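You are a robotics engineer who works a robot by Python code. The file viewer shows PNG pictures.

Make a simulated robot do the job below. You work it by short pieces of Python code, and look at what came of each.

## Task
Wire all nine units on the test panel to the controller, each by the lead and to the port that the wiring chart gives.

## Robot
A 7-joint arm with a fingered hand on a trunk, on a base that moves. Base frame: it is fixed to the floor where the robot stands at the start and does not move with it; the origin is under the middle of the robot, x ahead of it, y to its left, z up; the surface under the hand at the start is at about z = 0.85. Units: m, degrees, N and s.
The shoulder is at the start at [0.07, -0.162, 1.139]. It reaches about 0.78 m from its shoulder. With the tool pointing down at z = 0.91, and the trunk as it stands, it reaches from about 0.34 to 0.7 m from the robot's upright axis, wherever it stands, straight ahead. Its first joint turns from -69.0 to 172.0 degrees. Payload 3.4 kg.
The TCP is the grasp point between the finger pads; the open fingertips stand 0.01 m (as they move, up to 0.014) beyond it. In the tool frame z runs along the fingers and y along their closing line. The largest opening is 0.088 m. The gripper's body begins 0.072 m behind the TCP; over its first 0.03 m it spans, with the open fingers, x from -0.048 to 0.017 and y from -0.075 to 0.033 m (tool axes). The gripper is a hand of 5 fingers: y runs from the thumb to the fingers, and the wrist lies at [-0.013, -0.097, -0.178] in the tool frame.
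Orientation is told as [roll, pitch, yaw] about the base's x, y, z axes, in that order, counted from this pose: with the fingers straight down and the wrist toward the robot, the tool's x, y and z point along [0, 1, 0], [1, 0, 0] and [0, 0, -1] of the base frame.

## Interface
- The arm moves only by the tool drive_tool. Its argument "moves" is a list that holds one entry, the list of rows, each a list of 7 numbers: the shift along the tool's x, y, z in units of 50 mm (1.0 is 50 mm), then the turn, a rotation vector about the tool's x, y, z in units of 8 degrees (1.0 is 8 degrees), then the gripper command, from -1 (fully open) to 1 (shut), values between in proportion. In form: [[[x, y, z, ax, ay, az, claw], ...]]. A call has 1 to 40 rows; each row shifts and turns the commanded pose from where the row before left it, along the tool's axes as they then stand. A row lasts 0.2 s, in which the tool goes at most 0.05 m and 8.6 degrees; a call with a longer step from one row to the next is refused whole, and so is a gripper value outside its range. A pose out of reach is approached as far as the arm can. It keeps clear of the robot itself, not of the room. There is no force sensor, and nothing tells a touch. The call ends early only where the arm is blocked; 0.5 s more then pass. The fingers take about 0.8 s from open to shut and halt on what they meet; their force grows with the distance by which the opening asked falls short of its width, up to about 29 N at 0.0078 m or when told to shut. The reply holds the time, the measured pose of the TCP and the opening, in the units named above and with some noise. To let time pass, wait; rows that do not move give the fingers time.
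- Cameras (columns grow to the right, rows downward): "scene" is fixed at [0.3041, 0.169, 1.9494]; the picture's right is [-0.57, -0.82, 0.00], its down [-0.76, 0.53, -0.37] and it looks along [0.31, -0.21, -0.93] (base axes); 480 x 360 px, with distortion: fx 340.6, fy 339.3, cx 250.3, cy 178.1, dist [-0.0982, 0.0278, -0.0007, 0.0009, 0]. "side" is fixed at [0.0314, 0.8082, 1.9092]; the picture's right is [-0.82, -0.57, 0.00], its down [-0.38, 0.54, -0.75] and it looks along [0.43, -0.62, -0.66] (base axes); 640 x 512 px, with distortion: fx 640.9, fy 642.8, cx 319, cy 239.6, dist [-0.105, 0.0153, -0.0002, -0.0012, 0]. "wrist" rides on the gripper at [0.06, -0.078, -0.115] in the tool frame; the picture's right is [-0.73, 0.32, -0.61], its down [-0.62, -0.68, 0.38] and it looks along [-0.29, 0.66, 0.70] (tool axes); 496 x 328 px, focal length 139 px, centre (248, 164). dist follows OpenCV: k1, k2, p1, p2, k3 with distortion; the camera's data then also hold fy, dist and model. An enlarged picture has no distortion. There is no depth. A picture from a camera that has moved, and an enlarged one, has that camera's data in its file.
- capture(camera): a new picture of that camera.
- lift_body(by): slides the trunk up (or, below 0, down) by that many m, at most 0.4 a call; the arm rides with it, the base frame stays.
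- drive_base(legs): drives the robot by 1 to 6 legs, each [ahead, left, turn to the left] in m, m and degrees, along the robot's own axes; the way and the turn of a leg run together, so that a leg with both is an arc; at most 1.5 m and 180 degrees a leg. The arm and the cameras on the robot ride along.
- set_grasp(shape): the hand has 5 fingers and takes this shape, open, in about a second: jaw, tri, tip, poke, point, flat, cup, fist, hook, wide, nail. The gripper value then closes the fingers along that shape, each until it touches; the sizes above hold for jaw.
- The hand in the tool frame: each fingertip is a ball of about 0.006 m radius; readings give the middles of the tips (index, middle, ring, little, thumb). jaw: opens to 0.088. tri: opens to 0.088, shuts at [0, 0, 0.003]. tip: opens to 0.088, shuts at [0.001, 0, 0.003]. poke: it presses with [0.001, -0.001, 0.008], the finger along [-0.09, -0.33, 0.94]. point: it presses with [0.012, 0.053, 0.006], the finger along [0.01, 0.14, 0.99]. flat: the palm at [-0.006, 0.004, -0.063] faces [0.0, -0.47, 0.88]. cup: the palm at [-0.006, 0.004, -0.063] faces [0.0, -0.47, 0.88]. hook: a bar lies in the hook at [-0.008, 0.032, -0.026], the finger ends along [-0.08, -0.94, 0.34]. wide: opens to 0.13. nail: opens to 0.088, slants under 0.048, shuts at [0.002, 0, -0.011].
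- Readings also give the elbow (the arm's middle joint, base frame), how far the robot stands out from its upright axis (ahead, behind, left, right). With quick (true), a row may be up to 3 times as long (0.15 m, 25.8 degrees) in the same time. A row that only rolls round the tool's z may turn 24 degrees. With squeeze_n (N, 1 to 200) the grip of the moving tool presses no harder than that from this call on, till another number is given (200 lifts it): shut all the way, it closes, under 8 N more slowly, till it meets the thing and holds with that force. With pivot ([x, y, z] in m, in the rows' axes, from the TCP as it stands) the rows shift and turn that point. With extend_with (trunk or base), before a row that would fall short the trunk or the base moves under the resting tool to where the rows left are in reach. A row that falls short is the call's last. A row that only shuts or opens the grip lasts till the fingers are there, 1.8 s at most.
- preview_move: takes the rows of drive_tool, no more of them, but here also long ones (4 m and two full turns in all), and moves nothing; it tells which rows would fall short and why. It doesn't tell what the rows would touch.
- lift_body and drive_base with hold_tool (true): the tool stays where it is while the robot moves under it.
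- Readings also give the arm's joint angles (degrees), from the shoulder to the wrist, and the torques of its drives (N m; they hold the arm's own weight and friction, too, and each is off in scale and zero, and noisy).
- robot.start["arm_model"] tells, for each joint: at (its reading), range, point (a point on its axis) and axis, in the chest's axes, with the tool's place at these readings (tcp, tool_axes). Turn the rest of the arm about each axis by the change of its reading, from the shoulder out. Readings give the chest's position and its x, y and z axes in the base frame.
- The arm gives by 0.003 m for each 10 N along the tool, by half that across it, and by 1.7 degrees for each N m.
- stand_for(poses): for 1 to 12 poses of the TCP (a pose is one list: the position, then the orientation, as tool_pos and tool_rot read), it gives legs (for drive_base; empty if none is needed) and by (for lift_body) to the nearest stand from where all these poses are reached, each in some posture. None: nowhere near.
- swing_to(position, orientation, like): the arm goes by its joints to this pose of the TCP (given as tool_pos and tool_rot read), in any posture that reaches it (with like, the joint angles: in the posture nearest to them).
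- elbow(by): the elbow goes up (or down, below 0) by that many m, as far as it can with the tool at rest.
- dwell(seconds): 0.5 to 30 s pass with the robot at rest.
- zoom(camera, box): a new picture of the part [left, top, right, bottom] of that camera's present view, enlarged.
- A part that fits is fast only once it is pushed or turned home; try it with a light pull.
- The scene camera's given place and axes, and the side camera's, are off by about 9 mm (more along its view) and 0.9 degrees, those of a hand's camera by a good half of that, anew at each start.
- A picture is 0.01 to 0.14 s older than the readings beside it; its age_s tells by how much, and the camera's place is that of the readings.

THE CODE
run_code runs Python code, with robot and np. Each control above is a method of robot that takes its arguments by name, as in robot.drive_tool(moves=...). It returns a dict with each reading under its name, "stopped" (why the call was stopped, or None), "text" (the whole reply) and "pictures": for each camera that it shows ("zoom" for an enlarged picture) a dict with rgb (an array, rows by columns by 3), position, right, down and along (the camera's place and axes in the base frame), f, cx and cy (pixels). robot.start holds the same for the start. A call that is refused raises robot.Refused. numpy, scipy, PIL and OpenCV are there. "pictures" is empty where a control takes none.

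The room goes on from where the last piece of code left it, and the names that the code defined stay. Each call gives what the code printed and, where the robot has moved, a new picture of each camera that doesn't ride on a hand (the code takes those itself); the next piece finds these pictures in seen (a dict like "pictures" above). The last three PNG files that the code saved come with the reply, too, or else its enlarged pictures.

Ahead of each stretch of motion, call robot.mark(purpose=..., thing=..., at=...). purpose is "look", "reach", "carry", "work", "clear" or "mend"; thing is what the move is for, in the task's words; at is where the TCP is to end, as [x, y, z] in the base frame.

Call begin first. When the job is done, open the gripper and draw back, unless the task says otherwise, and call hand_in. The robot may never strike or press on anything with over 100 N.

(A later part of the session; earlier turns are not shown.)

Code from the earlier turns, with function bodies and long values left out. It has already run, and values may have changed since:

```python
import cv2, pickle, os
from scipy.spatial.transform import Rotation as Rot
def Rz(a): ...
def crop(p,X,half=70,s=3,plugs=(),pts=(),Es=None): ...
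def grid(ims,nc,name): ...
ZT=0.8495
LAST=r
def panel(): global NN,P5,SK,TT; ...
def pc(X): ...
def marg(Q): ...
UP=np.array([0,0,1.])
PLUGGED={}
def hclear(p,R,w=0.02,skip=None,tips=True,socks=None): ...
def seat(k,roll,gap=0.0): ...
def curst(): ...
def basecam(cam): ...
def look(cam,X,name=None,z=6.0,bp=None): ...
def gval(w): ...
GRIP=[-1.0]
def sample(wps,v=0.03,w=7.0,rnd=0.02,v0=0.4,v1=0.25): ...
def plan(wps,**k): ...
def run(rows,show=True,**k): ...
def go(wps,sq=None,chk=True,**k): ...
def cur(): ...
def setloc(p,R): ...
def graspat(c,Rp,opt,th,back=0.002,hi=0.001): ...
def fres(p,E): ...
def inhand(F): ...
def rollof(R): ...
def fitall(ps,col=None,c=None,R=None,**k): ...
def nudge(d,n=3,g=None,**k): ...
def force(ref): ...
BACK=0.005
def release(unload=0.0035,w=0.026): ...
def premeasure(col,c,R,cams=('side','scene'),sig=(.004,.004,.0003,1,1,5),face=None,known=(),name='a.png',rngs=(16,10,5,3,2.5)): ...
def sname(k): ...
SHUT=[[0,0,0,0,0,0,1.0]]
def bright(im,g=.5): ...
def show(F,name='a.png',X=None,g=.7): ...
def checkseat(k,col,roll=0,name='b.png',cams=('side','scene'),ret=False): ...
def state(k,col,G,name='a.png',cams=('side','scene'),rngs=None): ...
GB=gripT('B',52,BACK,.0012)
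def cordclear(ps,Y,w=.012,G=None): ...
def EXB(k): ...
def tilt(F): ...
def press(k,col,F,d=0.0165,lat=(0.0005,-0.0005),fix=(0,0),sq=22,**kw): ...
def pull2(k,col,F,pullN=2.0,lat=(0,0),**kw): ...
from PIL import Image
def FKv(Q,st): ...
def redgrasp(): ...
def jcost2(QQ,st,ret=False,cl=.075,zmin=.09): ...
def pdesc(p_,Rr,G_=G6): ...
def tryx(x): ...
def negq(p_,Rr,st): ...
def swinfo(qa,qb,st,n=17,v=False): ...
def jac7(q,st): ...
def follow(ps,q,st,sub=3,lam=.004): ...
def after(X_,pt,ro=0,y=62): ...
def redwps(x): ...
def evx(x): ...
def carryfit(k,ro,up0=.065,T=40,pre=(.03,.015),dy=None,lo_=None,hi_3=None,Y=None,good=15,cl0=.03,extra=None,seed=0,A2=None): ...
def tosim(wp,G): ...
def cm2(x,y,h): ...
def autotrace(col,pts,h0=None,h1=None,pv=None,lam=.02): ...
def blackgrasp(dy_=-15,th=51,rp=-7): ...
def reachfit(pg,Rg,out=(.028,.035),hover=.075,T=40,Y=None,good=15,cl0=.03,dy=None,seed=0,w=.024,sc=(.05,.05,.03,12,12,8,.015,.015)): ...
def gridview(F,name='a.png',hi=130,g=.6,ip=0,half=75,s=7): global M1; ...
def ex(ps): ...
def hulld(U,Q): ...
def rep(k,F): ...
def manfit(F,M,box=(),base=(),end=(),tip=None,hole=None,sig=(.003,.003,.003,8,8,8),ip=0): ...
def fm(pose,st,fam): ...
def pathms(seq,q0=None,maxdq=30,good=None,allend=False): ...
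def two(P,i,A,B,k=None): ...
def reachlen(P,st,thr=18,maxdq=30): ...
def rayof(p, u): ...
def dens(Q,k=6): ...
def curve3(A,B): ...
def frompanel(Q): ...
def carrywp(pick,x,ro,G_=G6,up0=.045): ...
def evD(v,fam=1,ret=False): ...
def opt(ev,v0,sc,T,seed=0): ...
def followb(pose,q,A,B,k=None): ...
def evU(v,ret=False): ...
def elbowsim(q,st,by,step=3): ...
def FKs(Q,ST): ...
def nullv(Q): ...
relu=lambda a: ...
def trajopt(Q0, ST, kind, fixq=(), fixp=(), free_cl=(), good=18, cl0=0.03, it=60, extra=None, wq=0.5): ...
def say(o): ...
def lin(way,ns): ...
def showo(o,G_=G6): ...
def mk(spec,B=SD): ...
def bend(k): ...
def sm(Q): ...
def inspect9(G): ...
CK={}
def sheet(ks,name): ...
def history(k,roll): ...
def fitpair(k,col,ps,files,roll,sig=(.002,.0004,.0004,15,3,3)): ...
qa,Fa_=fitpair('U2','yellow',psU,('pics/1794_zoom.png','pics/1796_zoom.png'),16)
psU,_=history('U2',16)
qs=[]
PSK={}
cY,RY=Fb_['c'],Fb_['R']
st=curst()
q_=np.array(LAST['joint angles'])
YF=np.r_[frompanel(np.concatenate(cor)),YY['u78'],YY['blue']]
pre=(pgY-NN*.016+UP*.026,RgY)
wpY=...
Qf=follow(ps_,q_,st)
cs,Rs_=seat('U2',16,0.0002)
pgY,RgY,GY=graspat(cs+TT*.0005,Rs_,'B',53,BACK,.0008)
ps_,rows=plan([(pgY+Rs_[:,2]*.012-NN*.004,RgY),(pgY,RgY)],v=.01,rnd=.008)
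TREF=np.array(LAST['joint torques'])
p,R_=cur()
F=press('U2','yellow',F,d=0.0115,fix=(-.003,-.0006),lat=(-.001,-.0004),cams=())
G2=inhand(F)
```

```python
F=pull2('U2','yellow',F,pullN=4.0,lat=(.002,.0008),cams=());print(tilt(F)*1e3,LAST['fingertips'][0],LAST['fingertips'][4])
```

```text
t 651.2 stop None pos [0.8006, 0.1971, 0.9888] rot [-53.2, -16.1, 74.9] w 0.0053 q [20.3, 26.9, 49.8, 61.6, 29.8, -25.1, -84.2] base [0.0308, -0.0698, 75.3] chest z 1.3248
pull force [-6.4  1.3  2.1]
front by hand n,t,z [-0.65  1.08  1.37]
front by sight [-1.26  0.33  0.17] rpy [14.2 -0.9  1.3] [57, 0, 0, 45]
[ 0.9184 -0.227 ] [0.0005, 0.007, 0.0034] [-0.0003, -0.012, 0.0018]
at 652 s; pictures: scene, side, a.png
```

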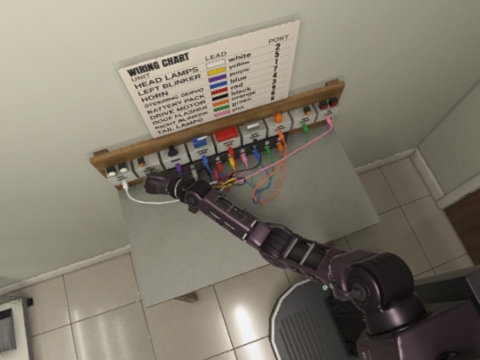

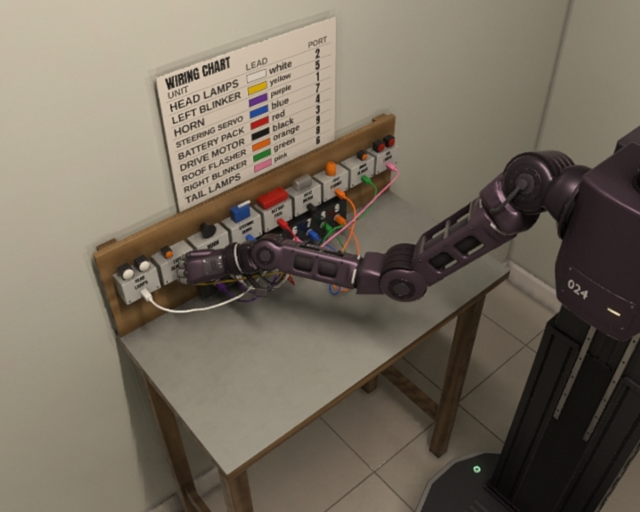

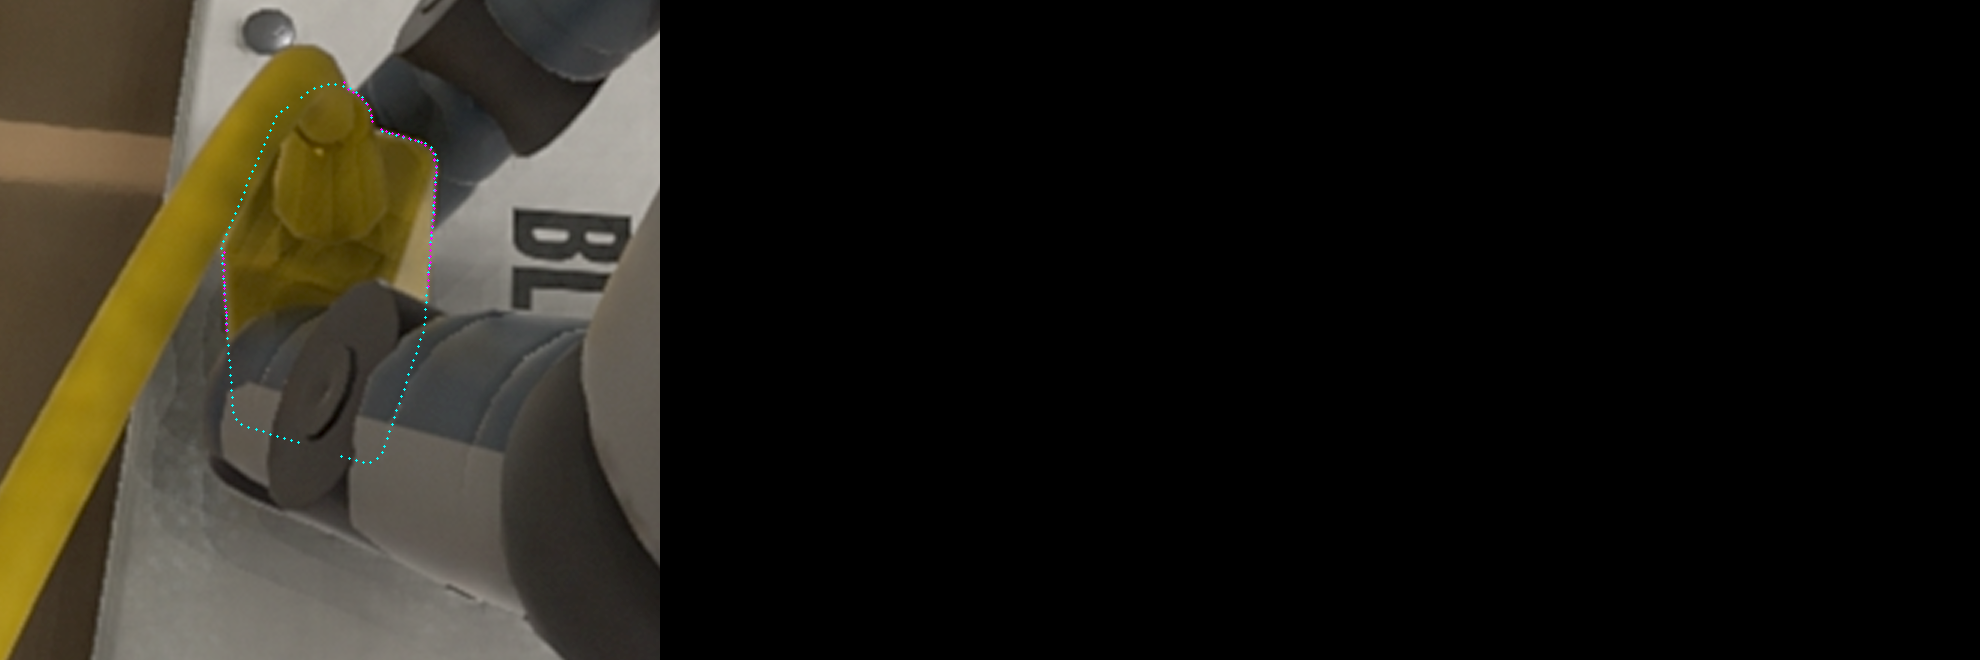

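```python
F=press('U2','yellow',F,d=0.013,fix=(-.0008,-.0003),lat=(-.0007,-.0003),cams=());print(tilt(F)*1e3)
nudge(-NN*(F['f'][0]-2.5)/1800+TT*.0008+UP*.0004,3);print('force',force(TREF))
p,R_=cur();F=state('U2','yellow',(R_.T@(cs-p),R_.T@Rs_),cams=(),name='b.png');print(tilt(F)*1e3)
```

```text
t 653.0 stop None pos [0.8029, 0.1988, 0.9887] rot [-52.9, -15.9, 75.0] w 0.0054 q [20.8, 29.3, 48.1, 57.7, 32.4, -23.7, -85.0] base [0.0305, -0.0697, 75.3] chest z 1.3237
force [12.2 -0.8 -0.2] tips [0.0014, 0.0058, 0.0026] [0.0017, -0.0138, 0.0019]
front by hand n,t,z [ 1.41 -0.63  0.45]
front by sight [-0.81 -0.5   0.1 ] rpy [15.8 -1.1  1.3] [70, 0, 0, 56]
pinch in plug frame [-0.1  2.2  0.3]
[ 0.0706 -0.3804]
t 653.9 stop None pos [0.8023, 0.1976, 0.9882] rot [-53.0, -16.0, 74.9] w 0.0062 q [20.6, 28.4, 48.7, 59.3, 31.3, -24.2, -84.4] base [0.0309, -0.0698, 75.3] chest z 1.3249
force [2.3 3.3 1.3]
front by hand n,t,z [-0.11  1.43  1.52]
front by sight [-1.85  0.54  0.25] rpy [14.8 -0.5  1.2] [62, 0, 0, 47]
[1.0929 0.0506]
at 654 s; pictures: scene, side, a.png, b.png
```

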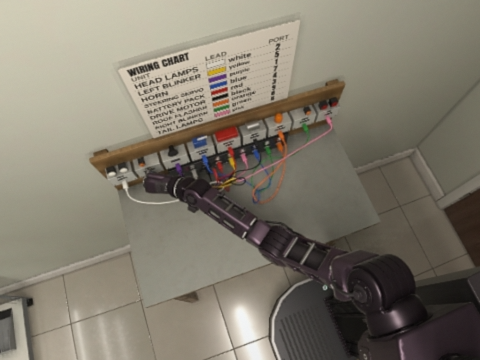

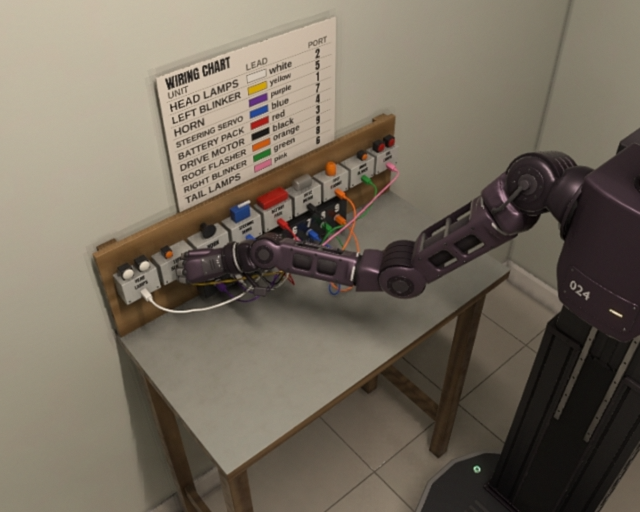

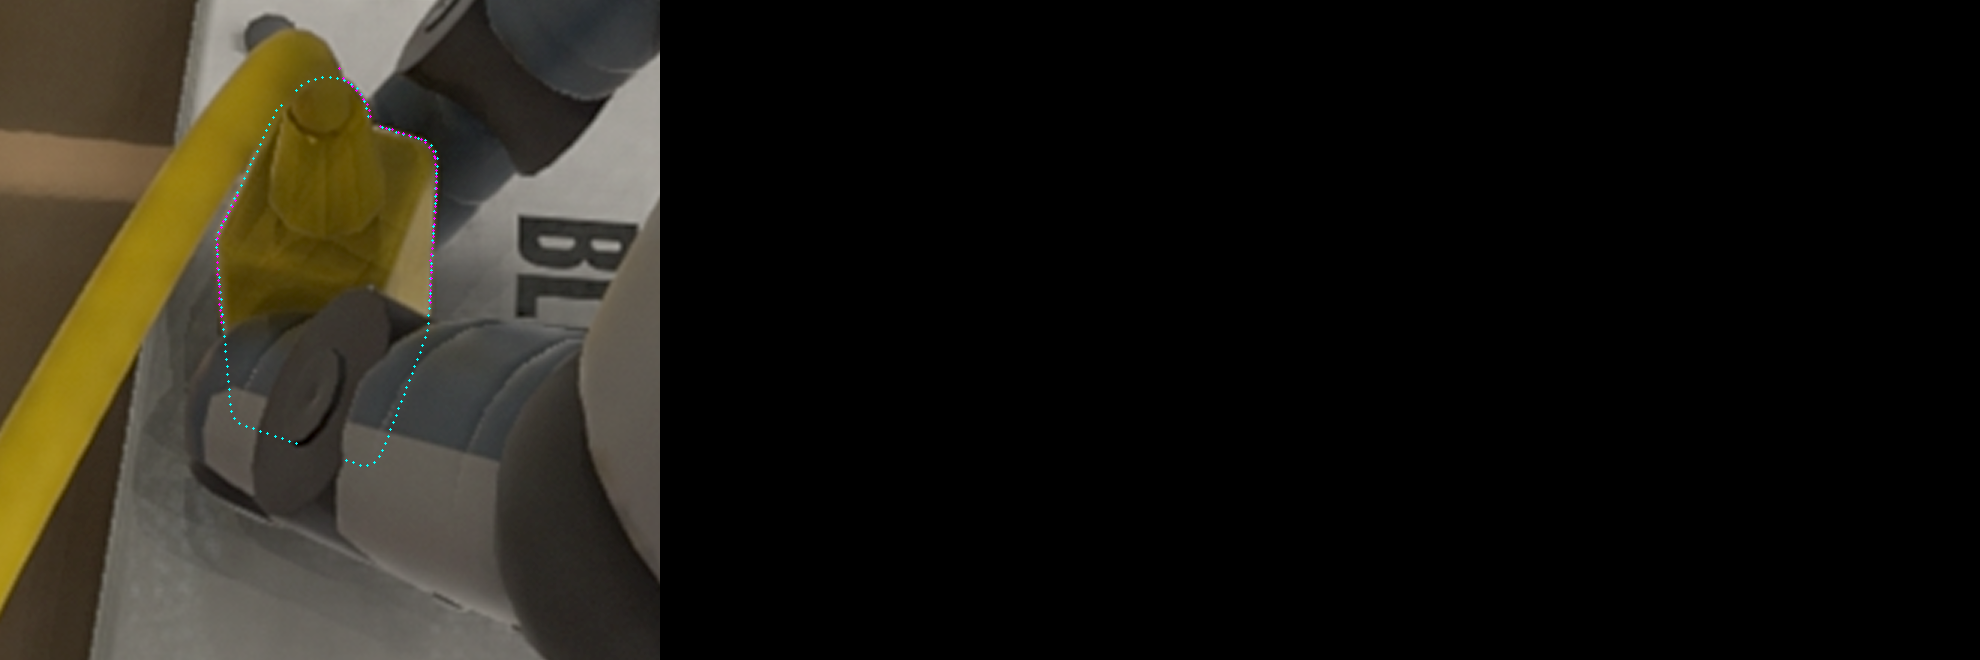

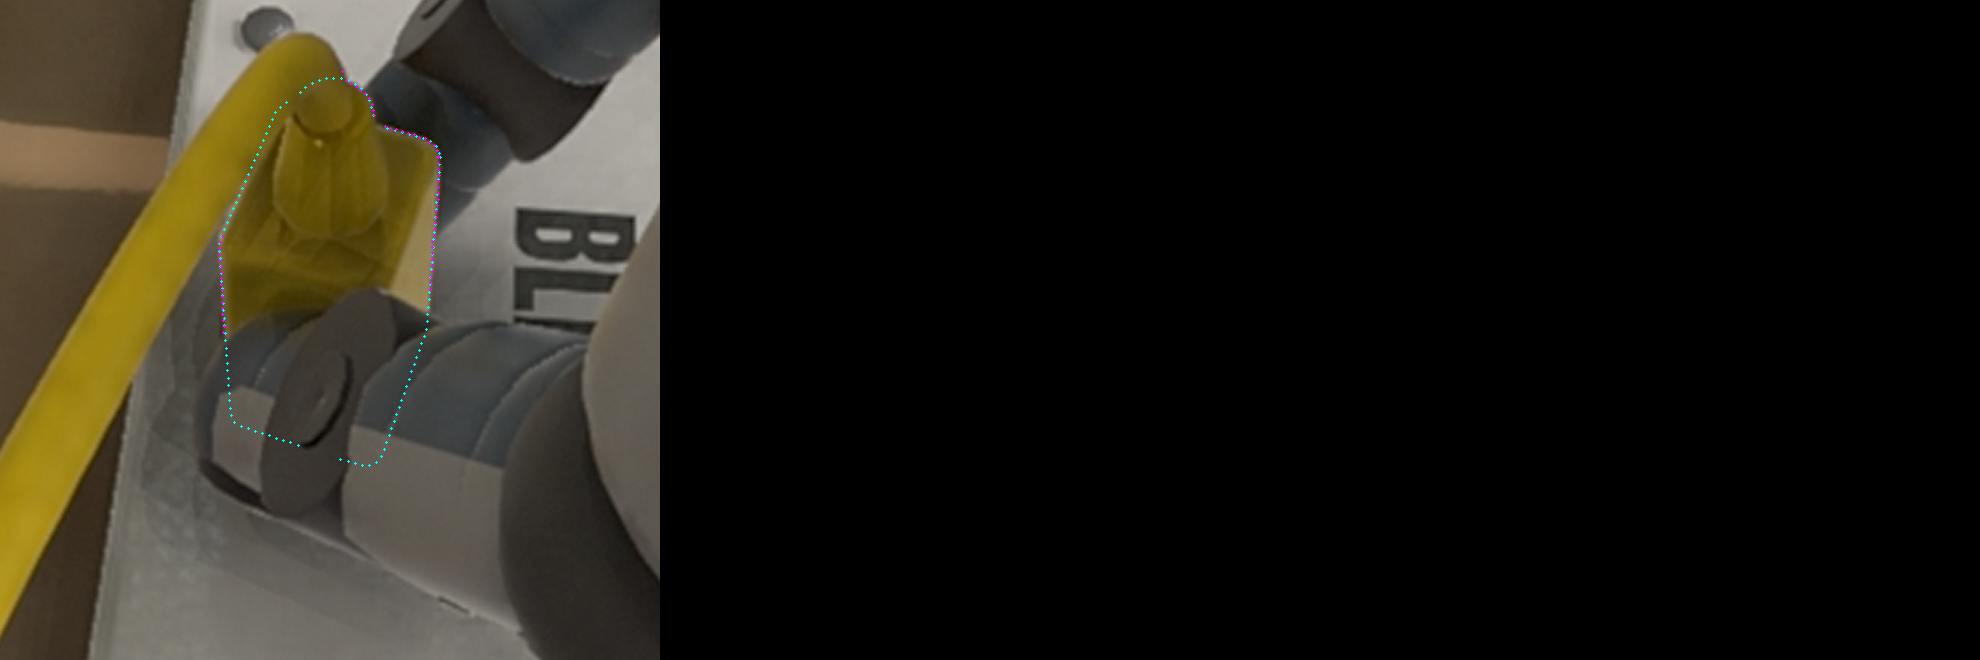

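```python
ims=[]
for p0,q0 in zip(psU,qs):
    p1=look(p0['cam'],cs);ims+=[bright(crop(p1,cs-NN*.008,70,3.4,[(Fa_['c'],Fa_['R'])]),.6),bright(crop(q0,cs-NN*.008,70,3.4,[(Fa_['c'],Fa_['R'])]),.6)]
grid(ims,4,'a.png')
for sg in((.002,.0001,.0001,6,4,4),):
    Fx=fitall(F['ps'],'yellow',*seat('U2',15,.0005),sig=sg,rngs=(8,4,2.5),quiet=True);rep('U2',Fx);show(Fx,'b.png')
print(hclear(*cur(),.012,skip='U2'))
```

```text
front [-1.12 -0.21  0.12]
tip rel. socket n,t,z mm [ 8.67 -0.49  0.18] roll,pitch,yaw [16.  -0.3  1.6]
vs usual [-4.6 -2.8  1. ] [-0.   1.   1.6]
(np.float64(0.00744277465620117), np.int64(5))
at 654 s; pictures: a.png, b.png
```

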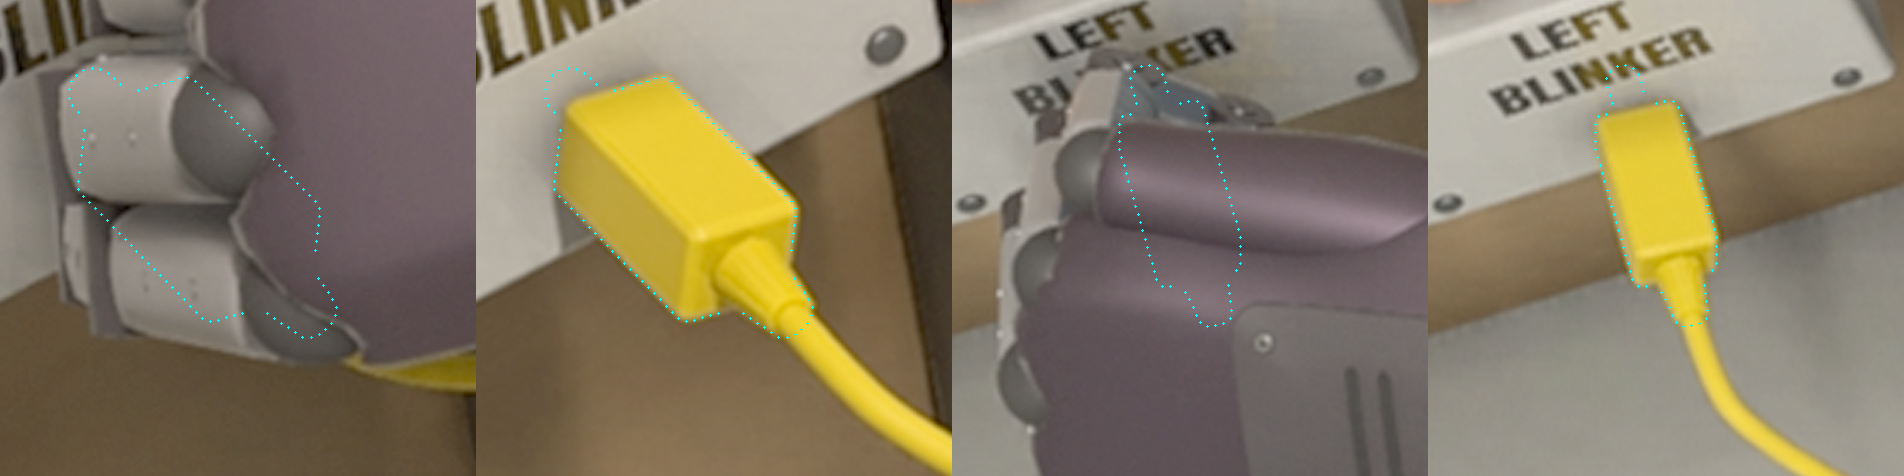

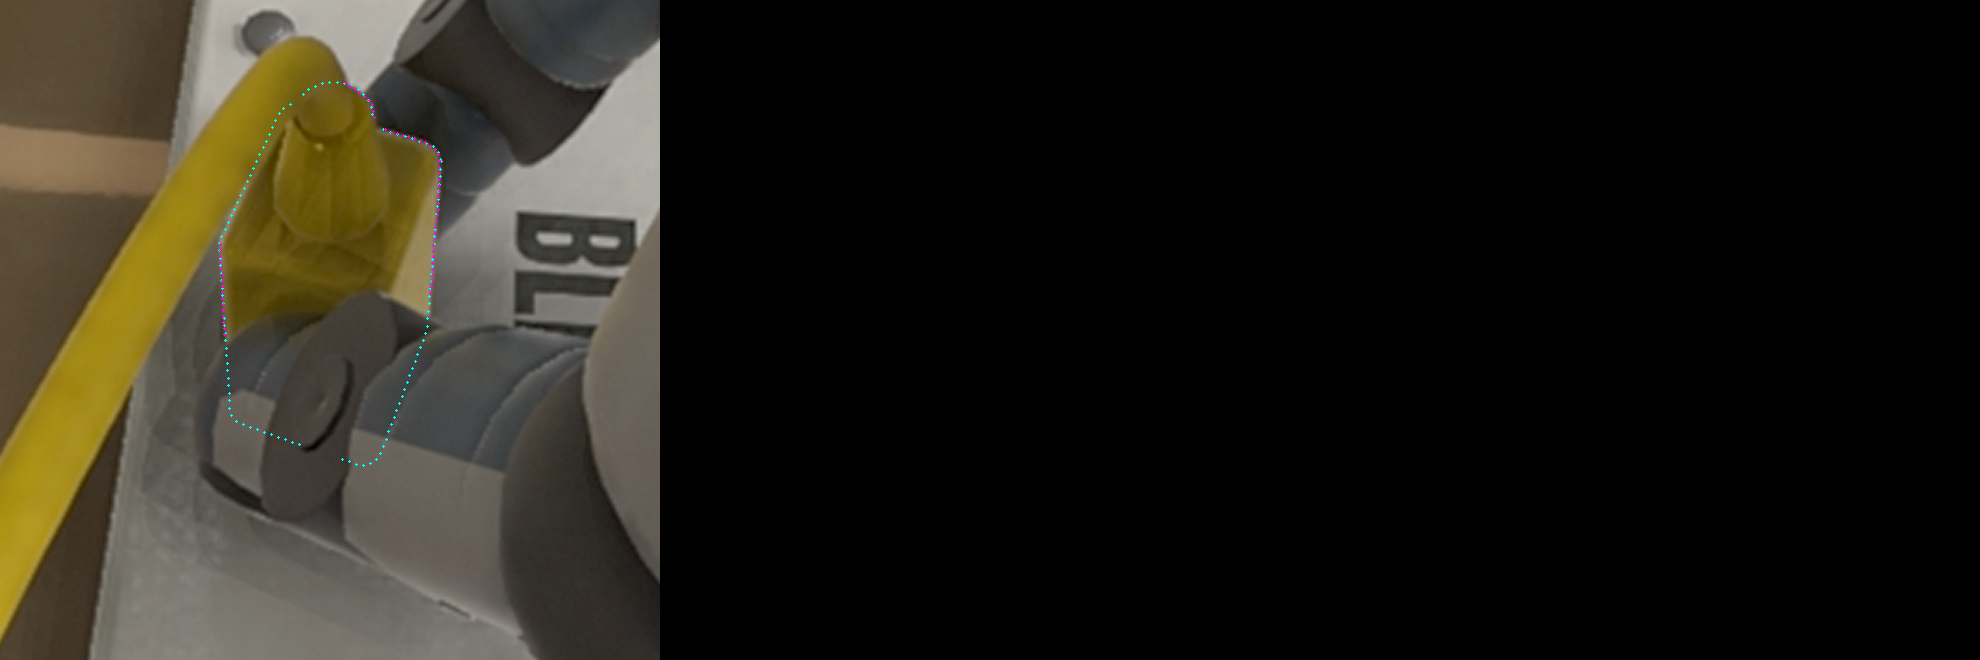

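```python
release(0.0,0.027);p,R_=cur()
robot.mark(purpose='clear',thing='plug of the yellow lead',at=[float(a) for a in pre[0]])
go([(p+Rs_[:,2]*.012-NN*.006+TT*.001,R_),(pre[0],R_)],v=.014,rnd=.008)
F=premeasure('yellow',*seat('U2',16,.0003),sig=(.001,.0003,.0003,4,3,3),face=EXB('U2'),rngs=(12,8,5,3,2.5));rep('U2',F)
```

```text
t 657.6 stop None pos [0.7855, 0.1991, 1.0146] rot [-53.1, -16.1, 75.0] w 0.0294 q [20.1, 23.6, 51.9, 71.8, 22.9, -32.3, -79.2] base [0.0308, -0.0698, 75.3] chest z 1.3252
err n,t,z mm [ 2.71 -2.63 -1.99] rot [-0.02 -0.2  -0.01]
cam shift [4.34 0.21 1.03] sd [0.23 0.25 0.1 ] face [(22, 1.57), (208, 1.15), (9, 2.28), (268, 0.39)]
plug [('wrist', 135, 0.49), ('side', 32, 0.65), ('scene', 0, None), ('wrist', 0, None), ('wrist', 0, None), ('wrist', 93, 0.34)] sd [0.16 0.07 0.09 0.67 0.23 0.22]
plug moved mm [-0.6  1.   0.6] turned [-1.7  1.4  3.2]
front [-0.91 -1.6   0.71]
tip rel. socket n,t,z mm [ 8.87 -2.19  0.63] roll,pitch,yaw [14.3  0.5  3.5]
vs usual [  8.8  -8.2 -22.5] [-1.7  2.5  3.2]
at 658 s; pictures: scene, side, a.png
```

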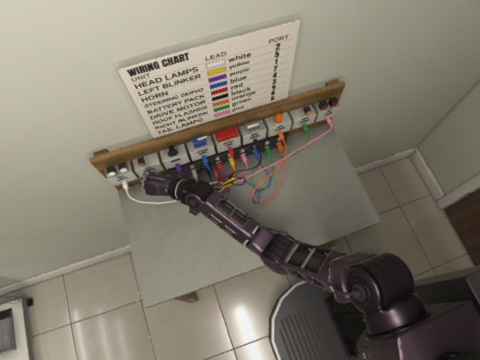

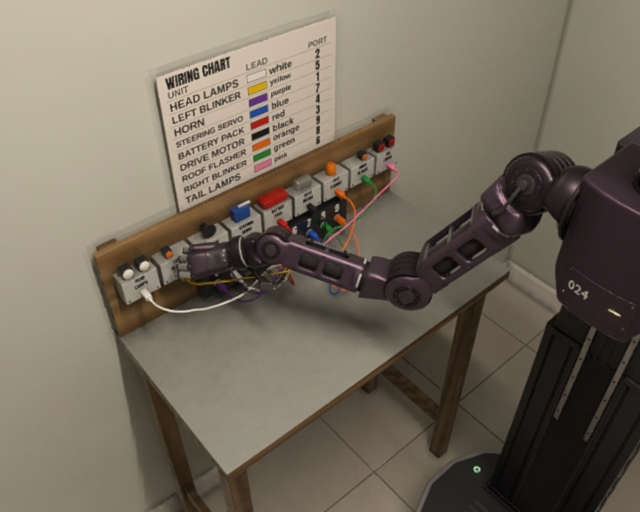

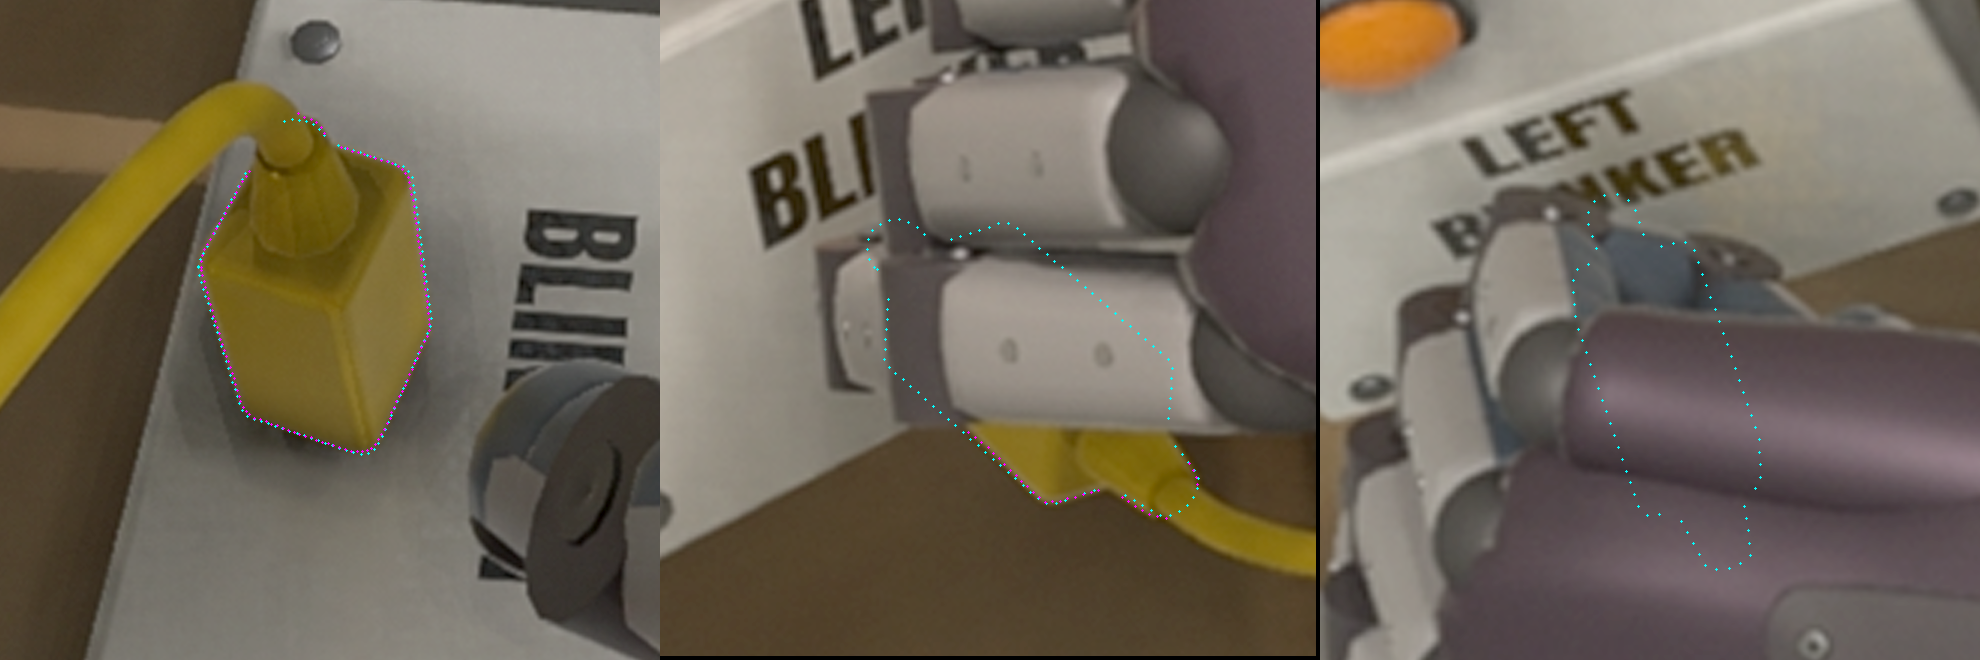

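```python
setloc(np.array(LAST['tool_pos'])+(np.array([0,0,0])),cur()[1]) if False else None
for i in range(3):
    bp=basecam('wrist');psx=[look('wrist',X,z=3.5,bp=bp) for X in [cs]+list(EXB('U2'))];Fz=fitall(psx,rngs=(30,20,12,6,3),npos=.004);setloc(*Fz['tool'])
F=premeasure('yellow',*seat('U2',15,.0003),sig=(.001,.0005,.0005,4,3,3),face=EXB('U2'),rngs=(12,8,5,3,2.5));rep('U2',F)
```

```text
cam shift [4.45 0.36 1.21] sd [0.24 0.3  0.08] face [(353, 0.41), (208, 0.88), (13, 3.35), (271, 0.41)]
cam shift [4.44 0.36 1.2 ] sd [0.24 0.3  0.08] face [(353, 0.4), (206, 0.87), (13, 3.39), (269, 0.42)]
cam shift [4.45 0.35 1.2 ] sd [0.24 0.3  0.08] face [(352, 0.41), (208, 0.89), (13, 3.34), (271, 0.4)]
cam shift [4.25 0.35 1.13] sd [0.23 0.25 0.09] face [(29, 2.42), (208, 1.13), (10, 2.52), (270, 0.37)]
plug [('wrist', 135, 0.42), ('side', 33, 0.51), ('scene', 0, None), ('wrist', 0, None), ('wrist', 0, None), ('wrist', 93, 0.34)] sd [0.16 0.07 0.09 0.68 0.22 0.21]
plug moved mm [-0.7  1.1  0.7] turned [-0.7  1.4  3.2]
front [-1.03 -1.64  0.82]
tip rel. socket n,t,z mm [ 8.76 -2.22  0.72] roll,pitch,yaw [14.3  0.6  3.4]
vs usual [  8.7  -8.2 -22.5] [-1.6  2.5  3.2]
at 658 s; pictures: a.png
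```

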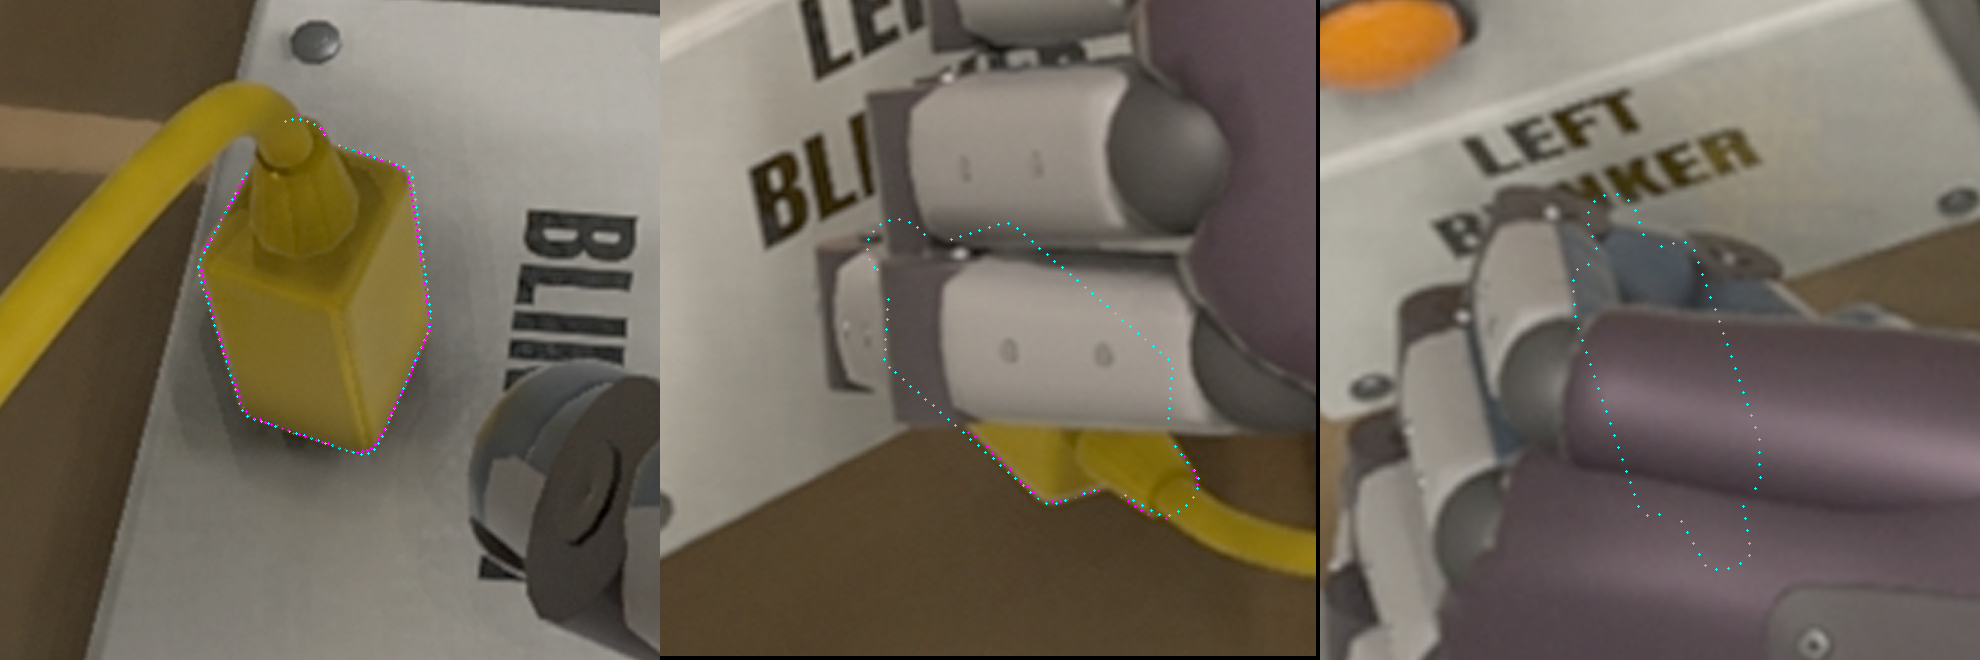

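```python
p1=look('side',cs);Xc=cs-NN*.012
grid([bright(crop(q,Xc,42,7.5,[(Fx_['c'],Fx_['R'])]),.6) for q,Fx_ in((p1,Fa_),(psU[0],Fa_),(qs[0],Fa_))],3,'a.png')
best=[]
for d in (np.zeros(3),NN*.003,-NN*.003,TT*.003,-TT*.003,UP*.003,-UP*.003):
    qq_=[dict(q) for q in psx]
    for q in qq_:q['position']=np.array(q['position'])+d
    Fz=fitall(qq_,rngs=(20,12,6,3),npos=.004,nrot=.4,quiet=True);m=[round(float(np.median(np.abs(fres(p_,E)))),2) if len(E) else None for p_,E in Fz['Fs']];print(d.round(3),[len(E) for p_,E in Fz['Fs']],m,pc(Fz['tool'][0]).round(4),np.degrees(qq_[0]['extra'][:3]).round(2))
print(pc(np.array(LAST['tool_pos'])))
```

```text
[0. 0. 0.] [217, 214, 65, 325] [0.76, 0.6, 3.05, 0.9] [-0.0305 -0.2609  1.014 ] [-0.75 -1.24 -0.71]
[ 0.003 -0.001  0.   ] [347, 216, 26, 269] [0.39, 0.81, 1.8, 0.47] [-0.0303 -0.2608  1.0159] [-0.67 -0.17  0.08]
[-0.003  0.001 -0.   ] [351, 215, 26, 271] [0.47, 0.77, 1.71, 0.43] [-0.0303 -0.2608  1.016 ] [-0.74 -0.2   0.11]
[-0.001 -0.003  0.   ] [354, 301, 104, 279] [0.28, 0.16, 0.2, 0.26] [-0.0328 -0.2568  1.0159] [ 0.05  0.02 -0.03]
[ 0.001  0.003 -0.   ] [349, 215, 24, 268] [0.43, 0.77, 1.72, 0.42] [-0.0303 -0.2608  1.0159] [-0.76 -0.19  0.09]
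[0.    0.    0.003] [241, 212, 55, 357] [0.83, 0.61, 2.55, 0.91] [-0.0304 -0.2609  1.0142] [-0.69 -1.25 -0.59]
[-0.    -0.    -0.003] [183, 213, 70, 274] [0.89, 0.58, 2.76, 0.99] [-0.0304 -0.2609  1.0138] [-0.76 -1.21 -0.8 ]
[-0.0326 -0.2591  1.0146]
at 658 s; pictures: a.png
```

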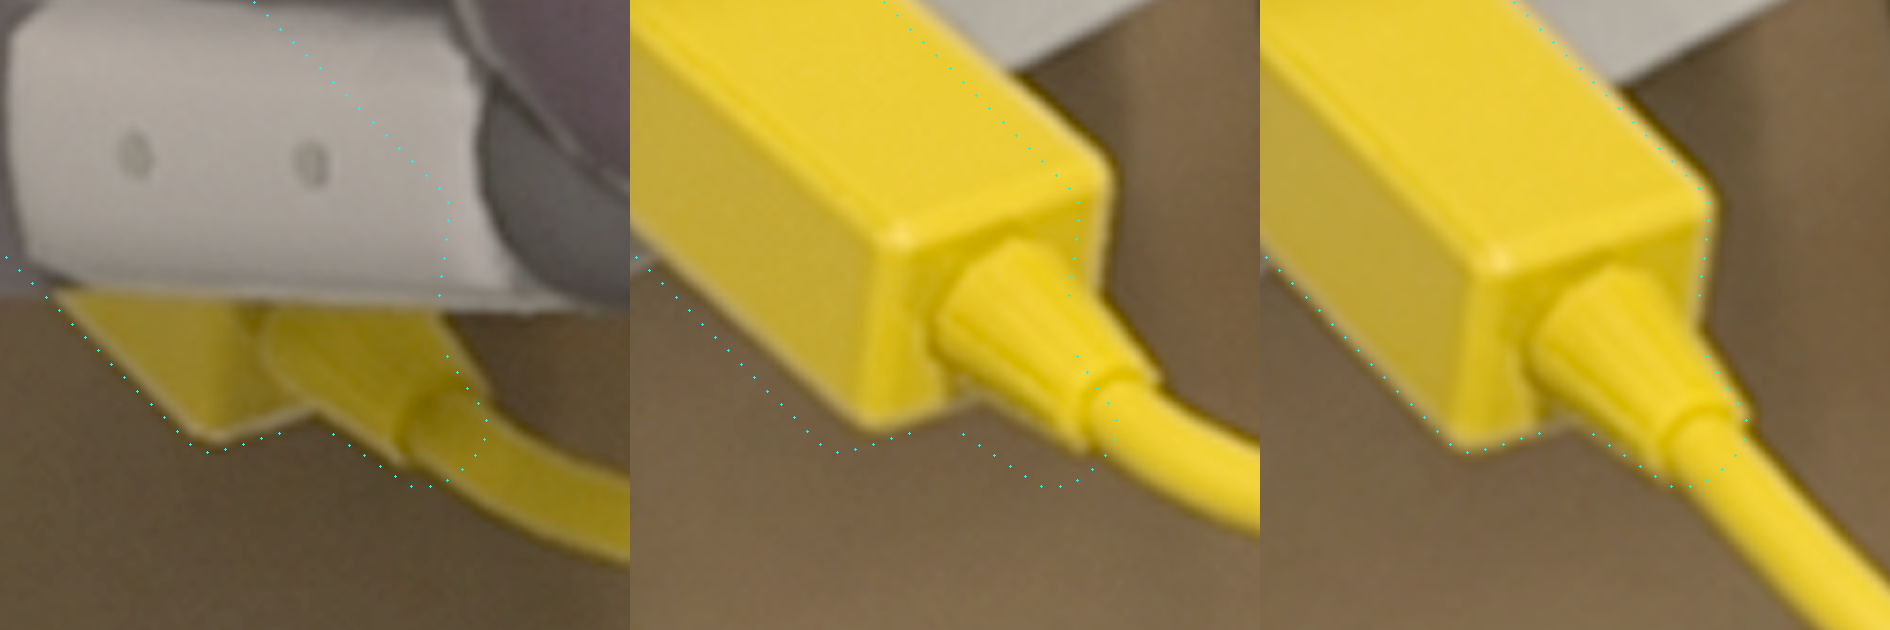

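```python
p,R_=cur();setloc(frompanel([-.0328,-.2568,1.0159-ZT])[0],R_);p,R_=cur();q_=np.array(LAST['joint angles']);st=curst()
Rf=Rz(12)@R_;wpf=[(p-NN*.02+UP*.03,R_,gval(.03)),(p-NN*.16+UP*.085+TT*.03,Rf,-1.)]
ps_=sample([(p,R_,GRIP[0])]+wpf,v=.03);Qf=follow(ps_,q_,st);cc=min(cordclear([x],YF,(1-x[2])*.044)[0] for x in ps_);print(Qf[-1].round(),marg(Qf).min(),cc,FKv(Qf,st)[3][:,2].min())
robot.mark(purpose='clear',thing='plug of the yellow lead',at=[float(a) for a in wpf[-1][0]])
if marg(Qf).min()>10 and cc>.015 and go(wpf+[wpf[-1]],v=.03):
    for k in list(CK):CK[k]=checkseat(k,PLUGGED[k],rollof(CK[k]['R']),None)
    sheet(['U%d'%i for i in range(1,10)],'a.png');sheet(['P%d'%i for i in range(1,10)],'b.png')
```

```text
[ 10.   8.  50. 120.  20. -64. -72.] 17.483225819132073 0.0316 1.0301852496134085
t 660.0 stop None pos [0.622, 0.2109, 1.0998] rot [-52.7, -16.3, 86.6] w 0.0806 q [5.3, 12.3, 45.1, 120.6, 19.0, -60.9, -62.6] base [0.0308, -0.0698, 75.3] chest z 1.3252
err n,t,z mm [-1.15 -0.1  -0.29] rot [ 0.19  0.31 -0.13]
U1 white front [-0.21 -0.03  0.08] rpy [-5.8  0.2  0.3] [106, 72]
U2 yellow front [-0.1   0.07  0.11] rpy [14.7  0.1  1.2] [97, 65]
U3 purple front [-0.06 -0.04 -0.04] rpy [-9.3  0.2  0.2] [90, 70]
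U4 blue front [-0.26 -0.16  0.25] rpy [-2.6 -0.3  0.5] [75, 72]
U5 red front [ 0.04  0.04 -0.07] rpy [-3.8  0.2 -0.2] [94, 72]
U6 black front [ 0.12 -0.05 -0.07] rpy [-4.  -0.2 -0.7] [80, 62]
U7 orange front [-0.16 -0.04 -0.02] rpy [78.5 -0.7 -0.2] [88, 68]
U8 green front [ 0.04  0.07 -0.08] rpy [-16.1   0.1  -1.5] [89, 67]
U9 pink front [ 0.57 -0.21 -0.03] rpy [-21.9  -1.   -1.5] [81, 68]
P1 purple front [-0.28 -0.03 -0.07] rpy [ 5.7 -0.5  0.5] [67, 66]
P2 white front [-0.83 -0.17  0.09] rpy [-6.2 -0.6  0.5] [56, 69]
P3 black front [ 0.48 -0.24 -0.01] rpy [-4.   0.2  0.4] [39, 44]
P4 red front [-0.33  0.21  0.  ] rpy [-0.   0.1 -0.2] [0, 67]
P5 yellow front [-0.11  0.03  0.03] rpy [-3.4 -0.1 -0.3] [0, 68]
P6 pink front [ 0.01 -0.38 -0.06] rpy [-11.   0.  -0.] [0, 65]
P7 blue front [-0.39  0.25  0.05] rpy [-6.   0.1 -0.1] [0, 67]
P8 green front [-0.06  0.11  0.01] rpy [-8.  -0.3 -1.7] [0, 66]
P9 orange front [-0.07 -0.12 -0.06] rpy [16.5 -0.1 -1. ] [0, 64]
at 677 s; pictures: scene, side, a.png, b.png
```

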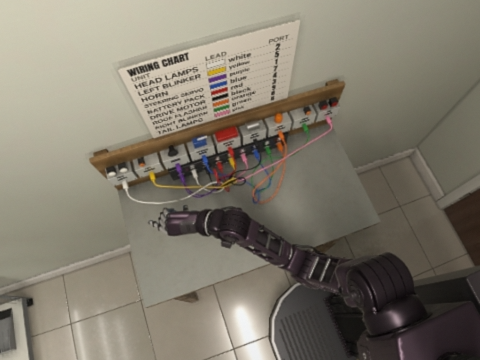

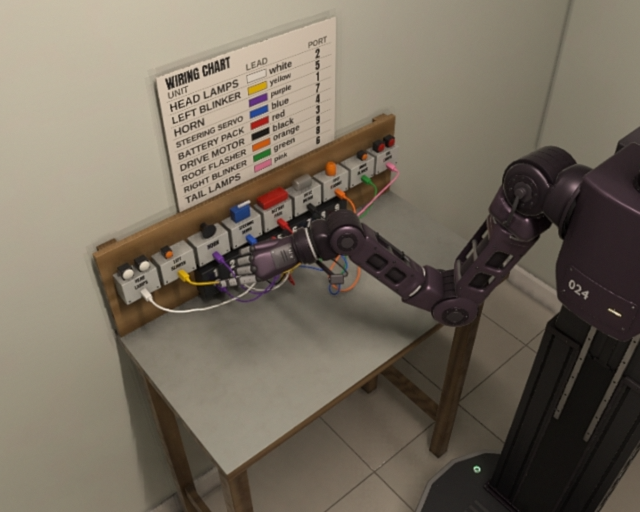

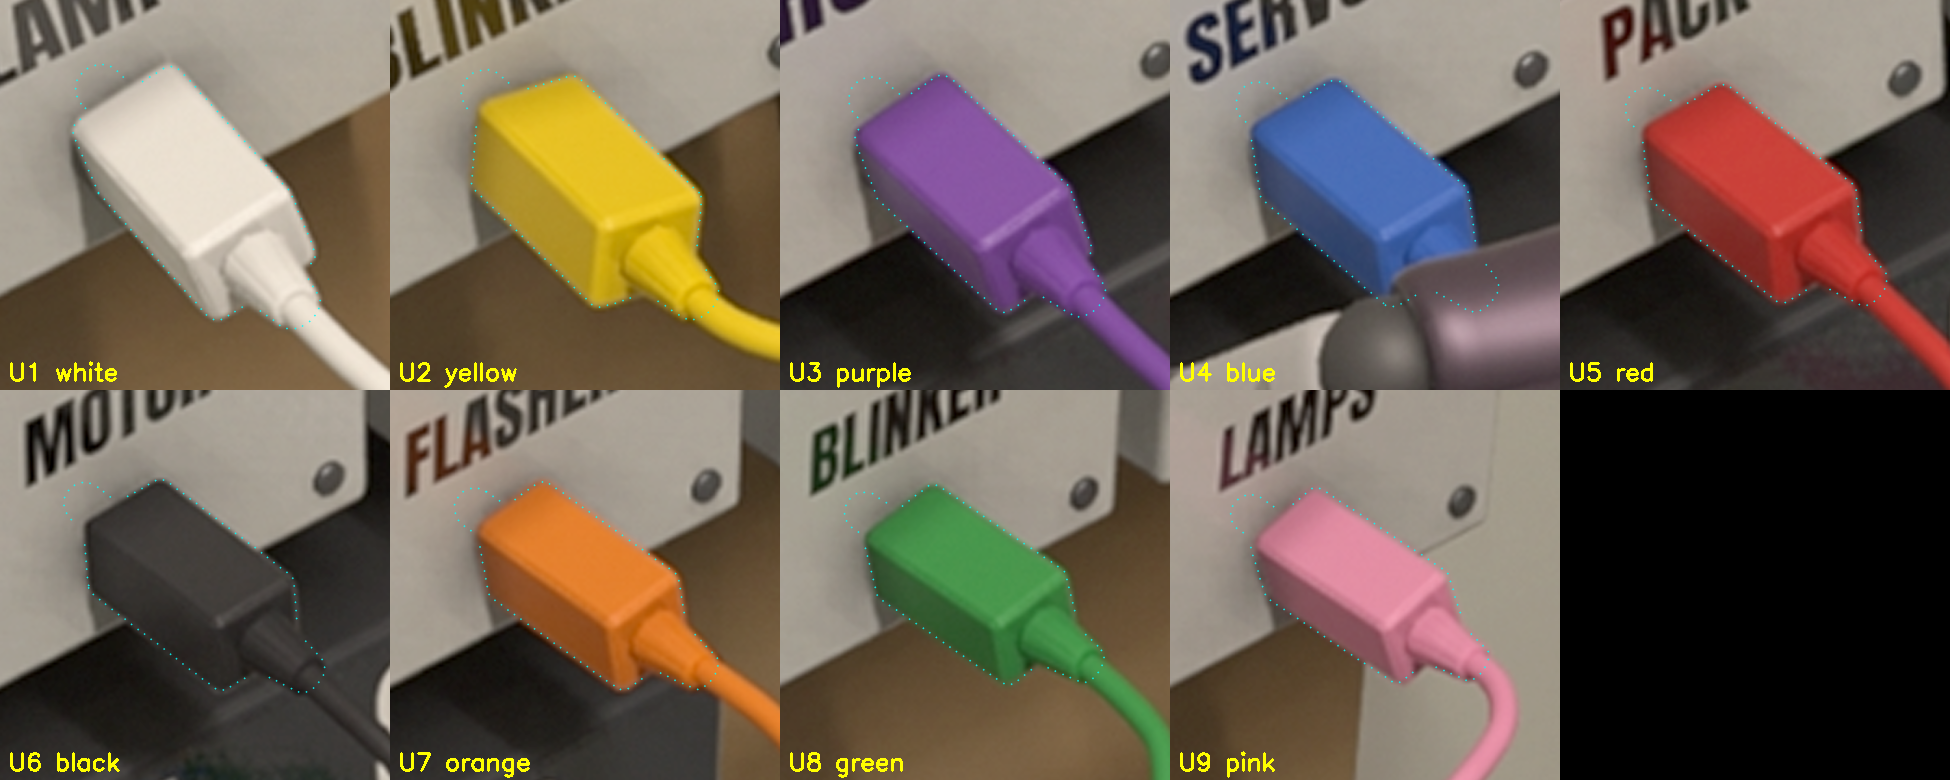

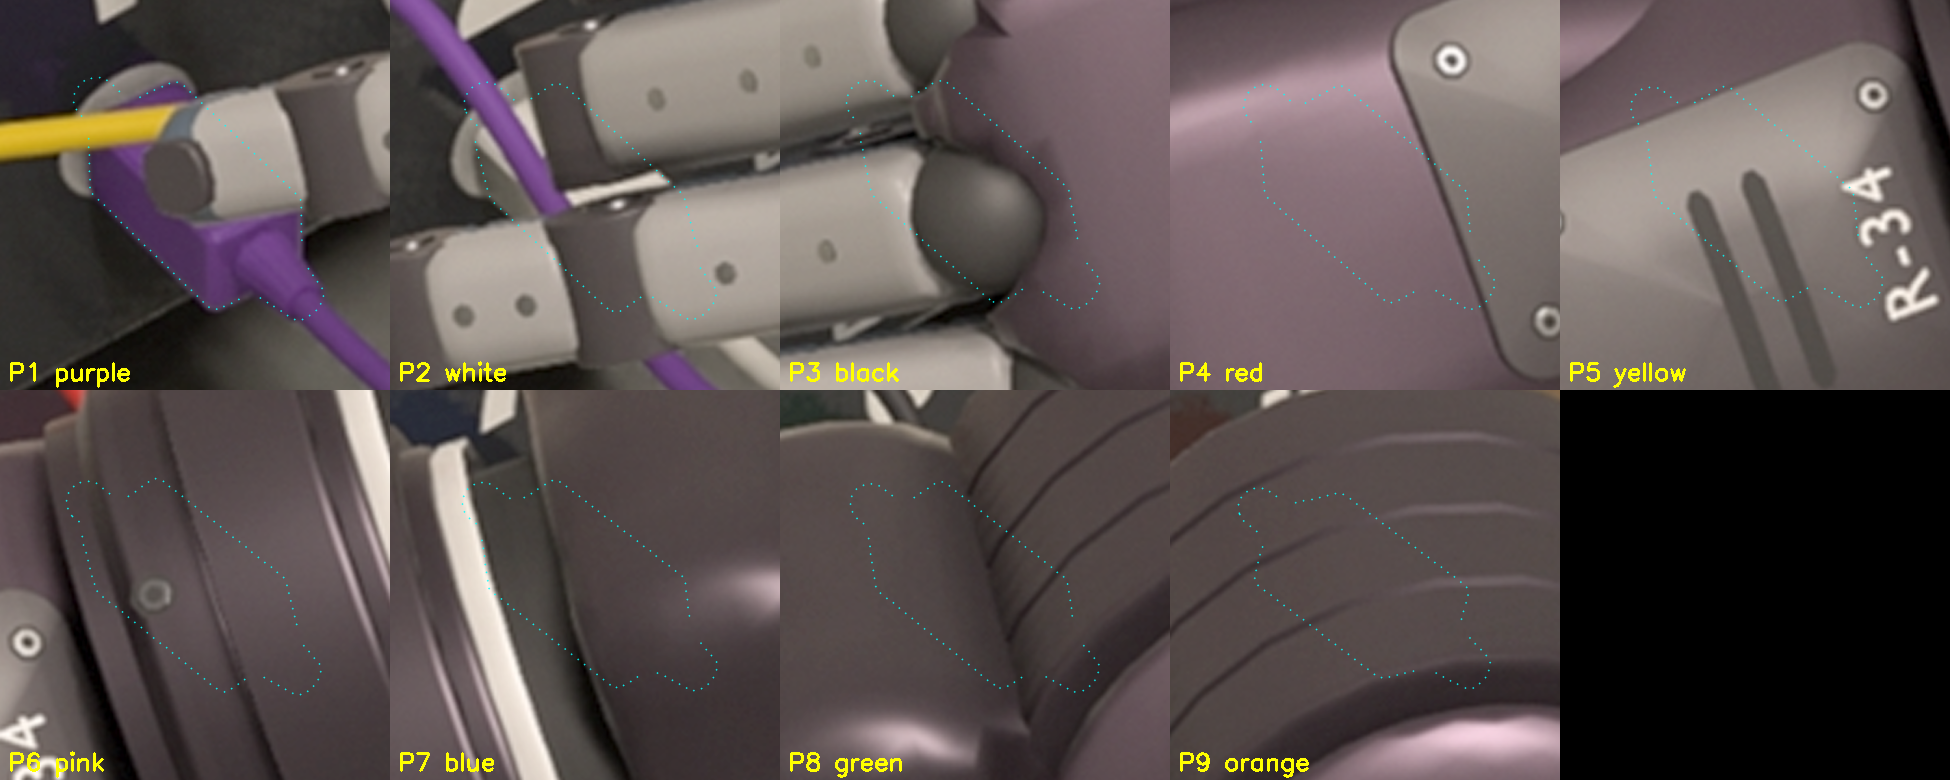

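```python
ims=[];ims2=[]
for i in range(1,10):
    k='P%d'%i;c,R=seat(k,rollof(CK[k]['R']),0);pn=look('scene',seat(k,0,.0005)[0])
    ims.append(bright(crop(pn,c,36,3,[(c,R)]),.7));ims2.append(bright(crop(PSK[k][1],c,36,3,[(c,R)]),.7))
grid(ims2+ims,9,'b.png')
checkseat('U2','yellow',15,None);checkseat('U9','pink',-22,None)
a=look('scene',frompanel([-.05,0,.1])[0],z=1.75);Image.fromarray(bright(cv2.resize(a['rgb'],(1600,1200),interpolation=cv2.INTER_CUBIC),.8)).save('a.png')
print(LAST['width'],min(cordclear([(*cur(),0)],YF,.088)[:1]),hclear(*cur(),.088))
```

```text
U2 yellow front [-0.1   0.07  0.11] rpy [14.7  0.1  1.2] [97, 64]
U9 pink front [ 0.56 -0.18 -0.  ] rpy [-21.6  -1.   -1.5] [83, 68]
0.0806 0.1371 (np.float64(0.15508681328603174), np.int64(5))
at 686 s; pictures: b.png, a.png
```

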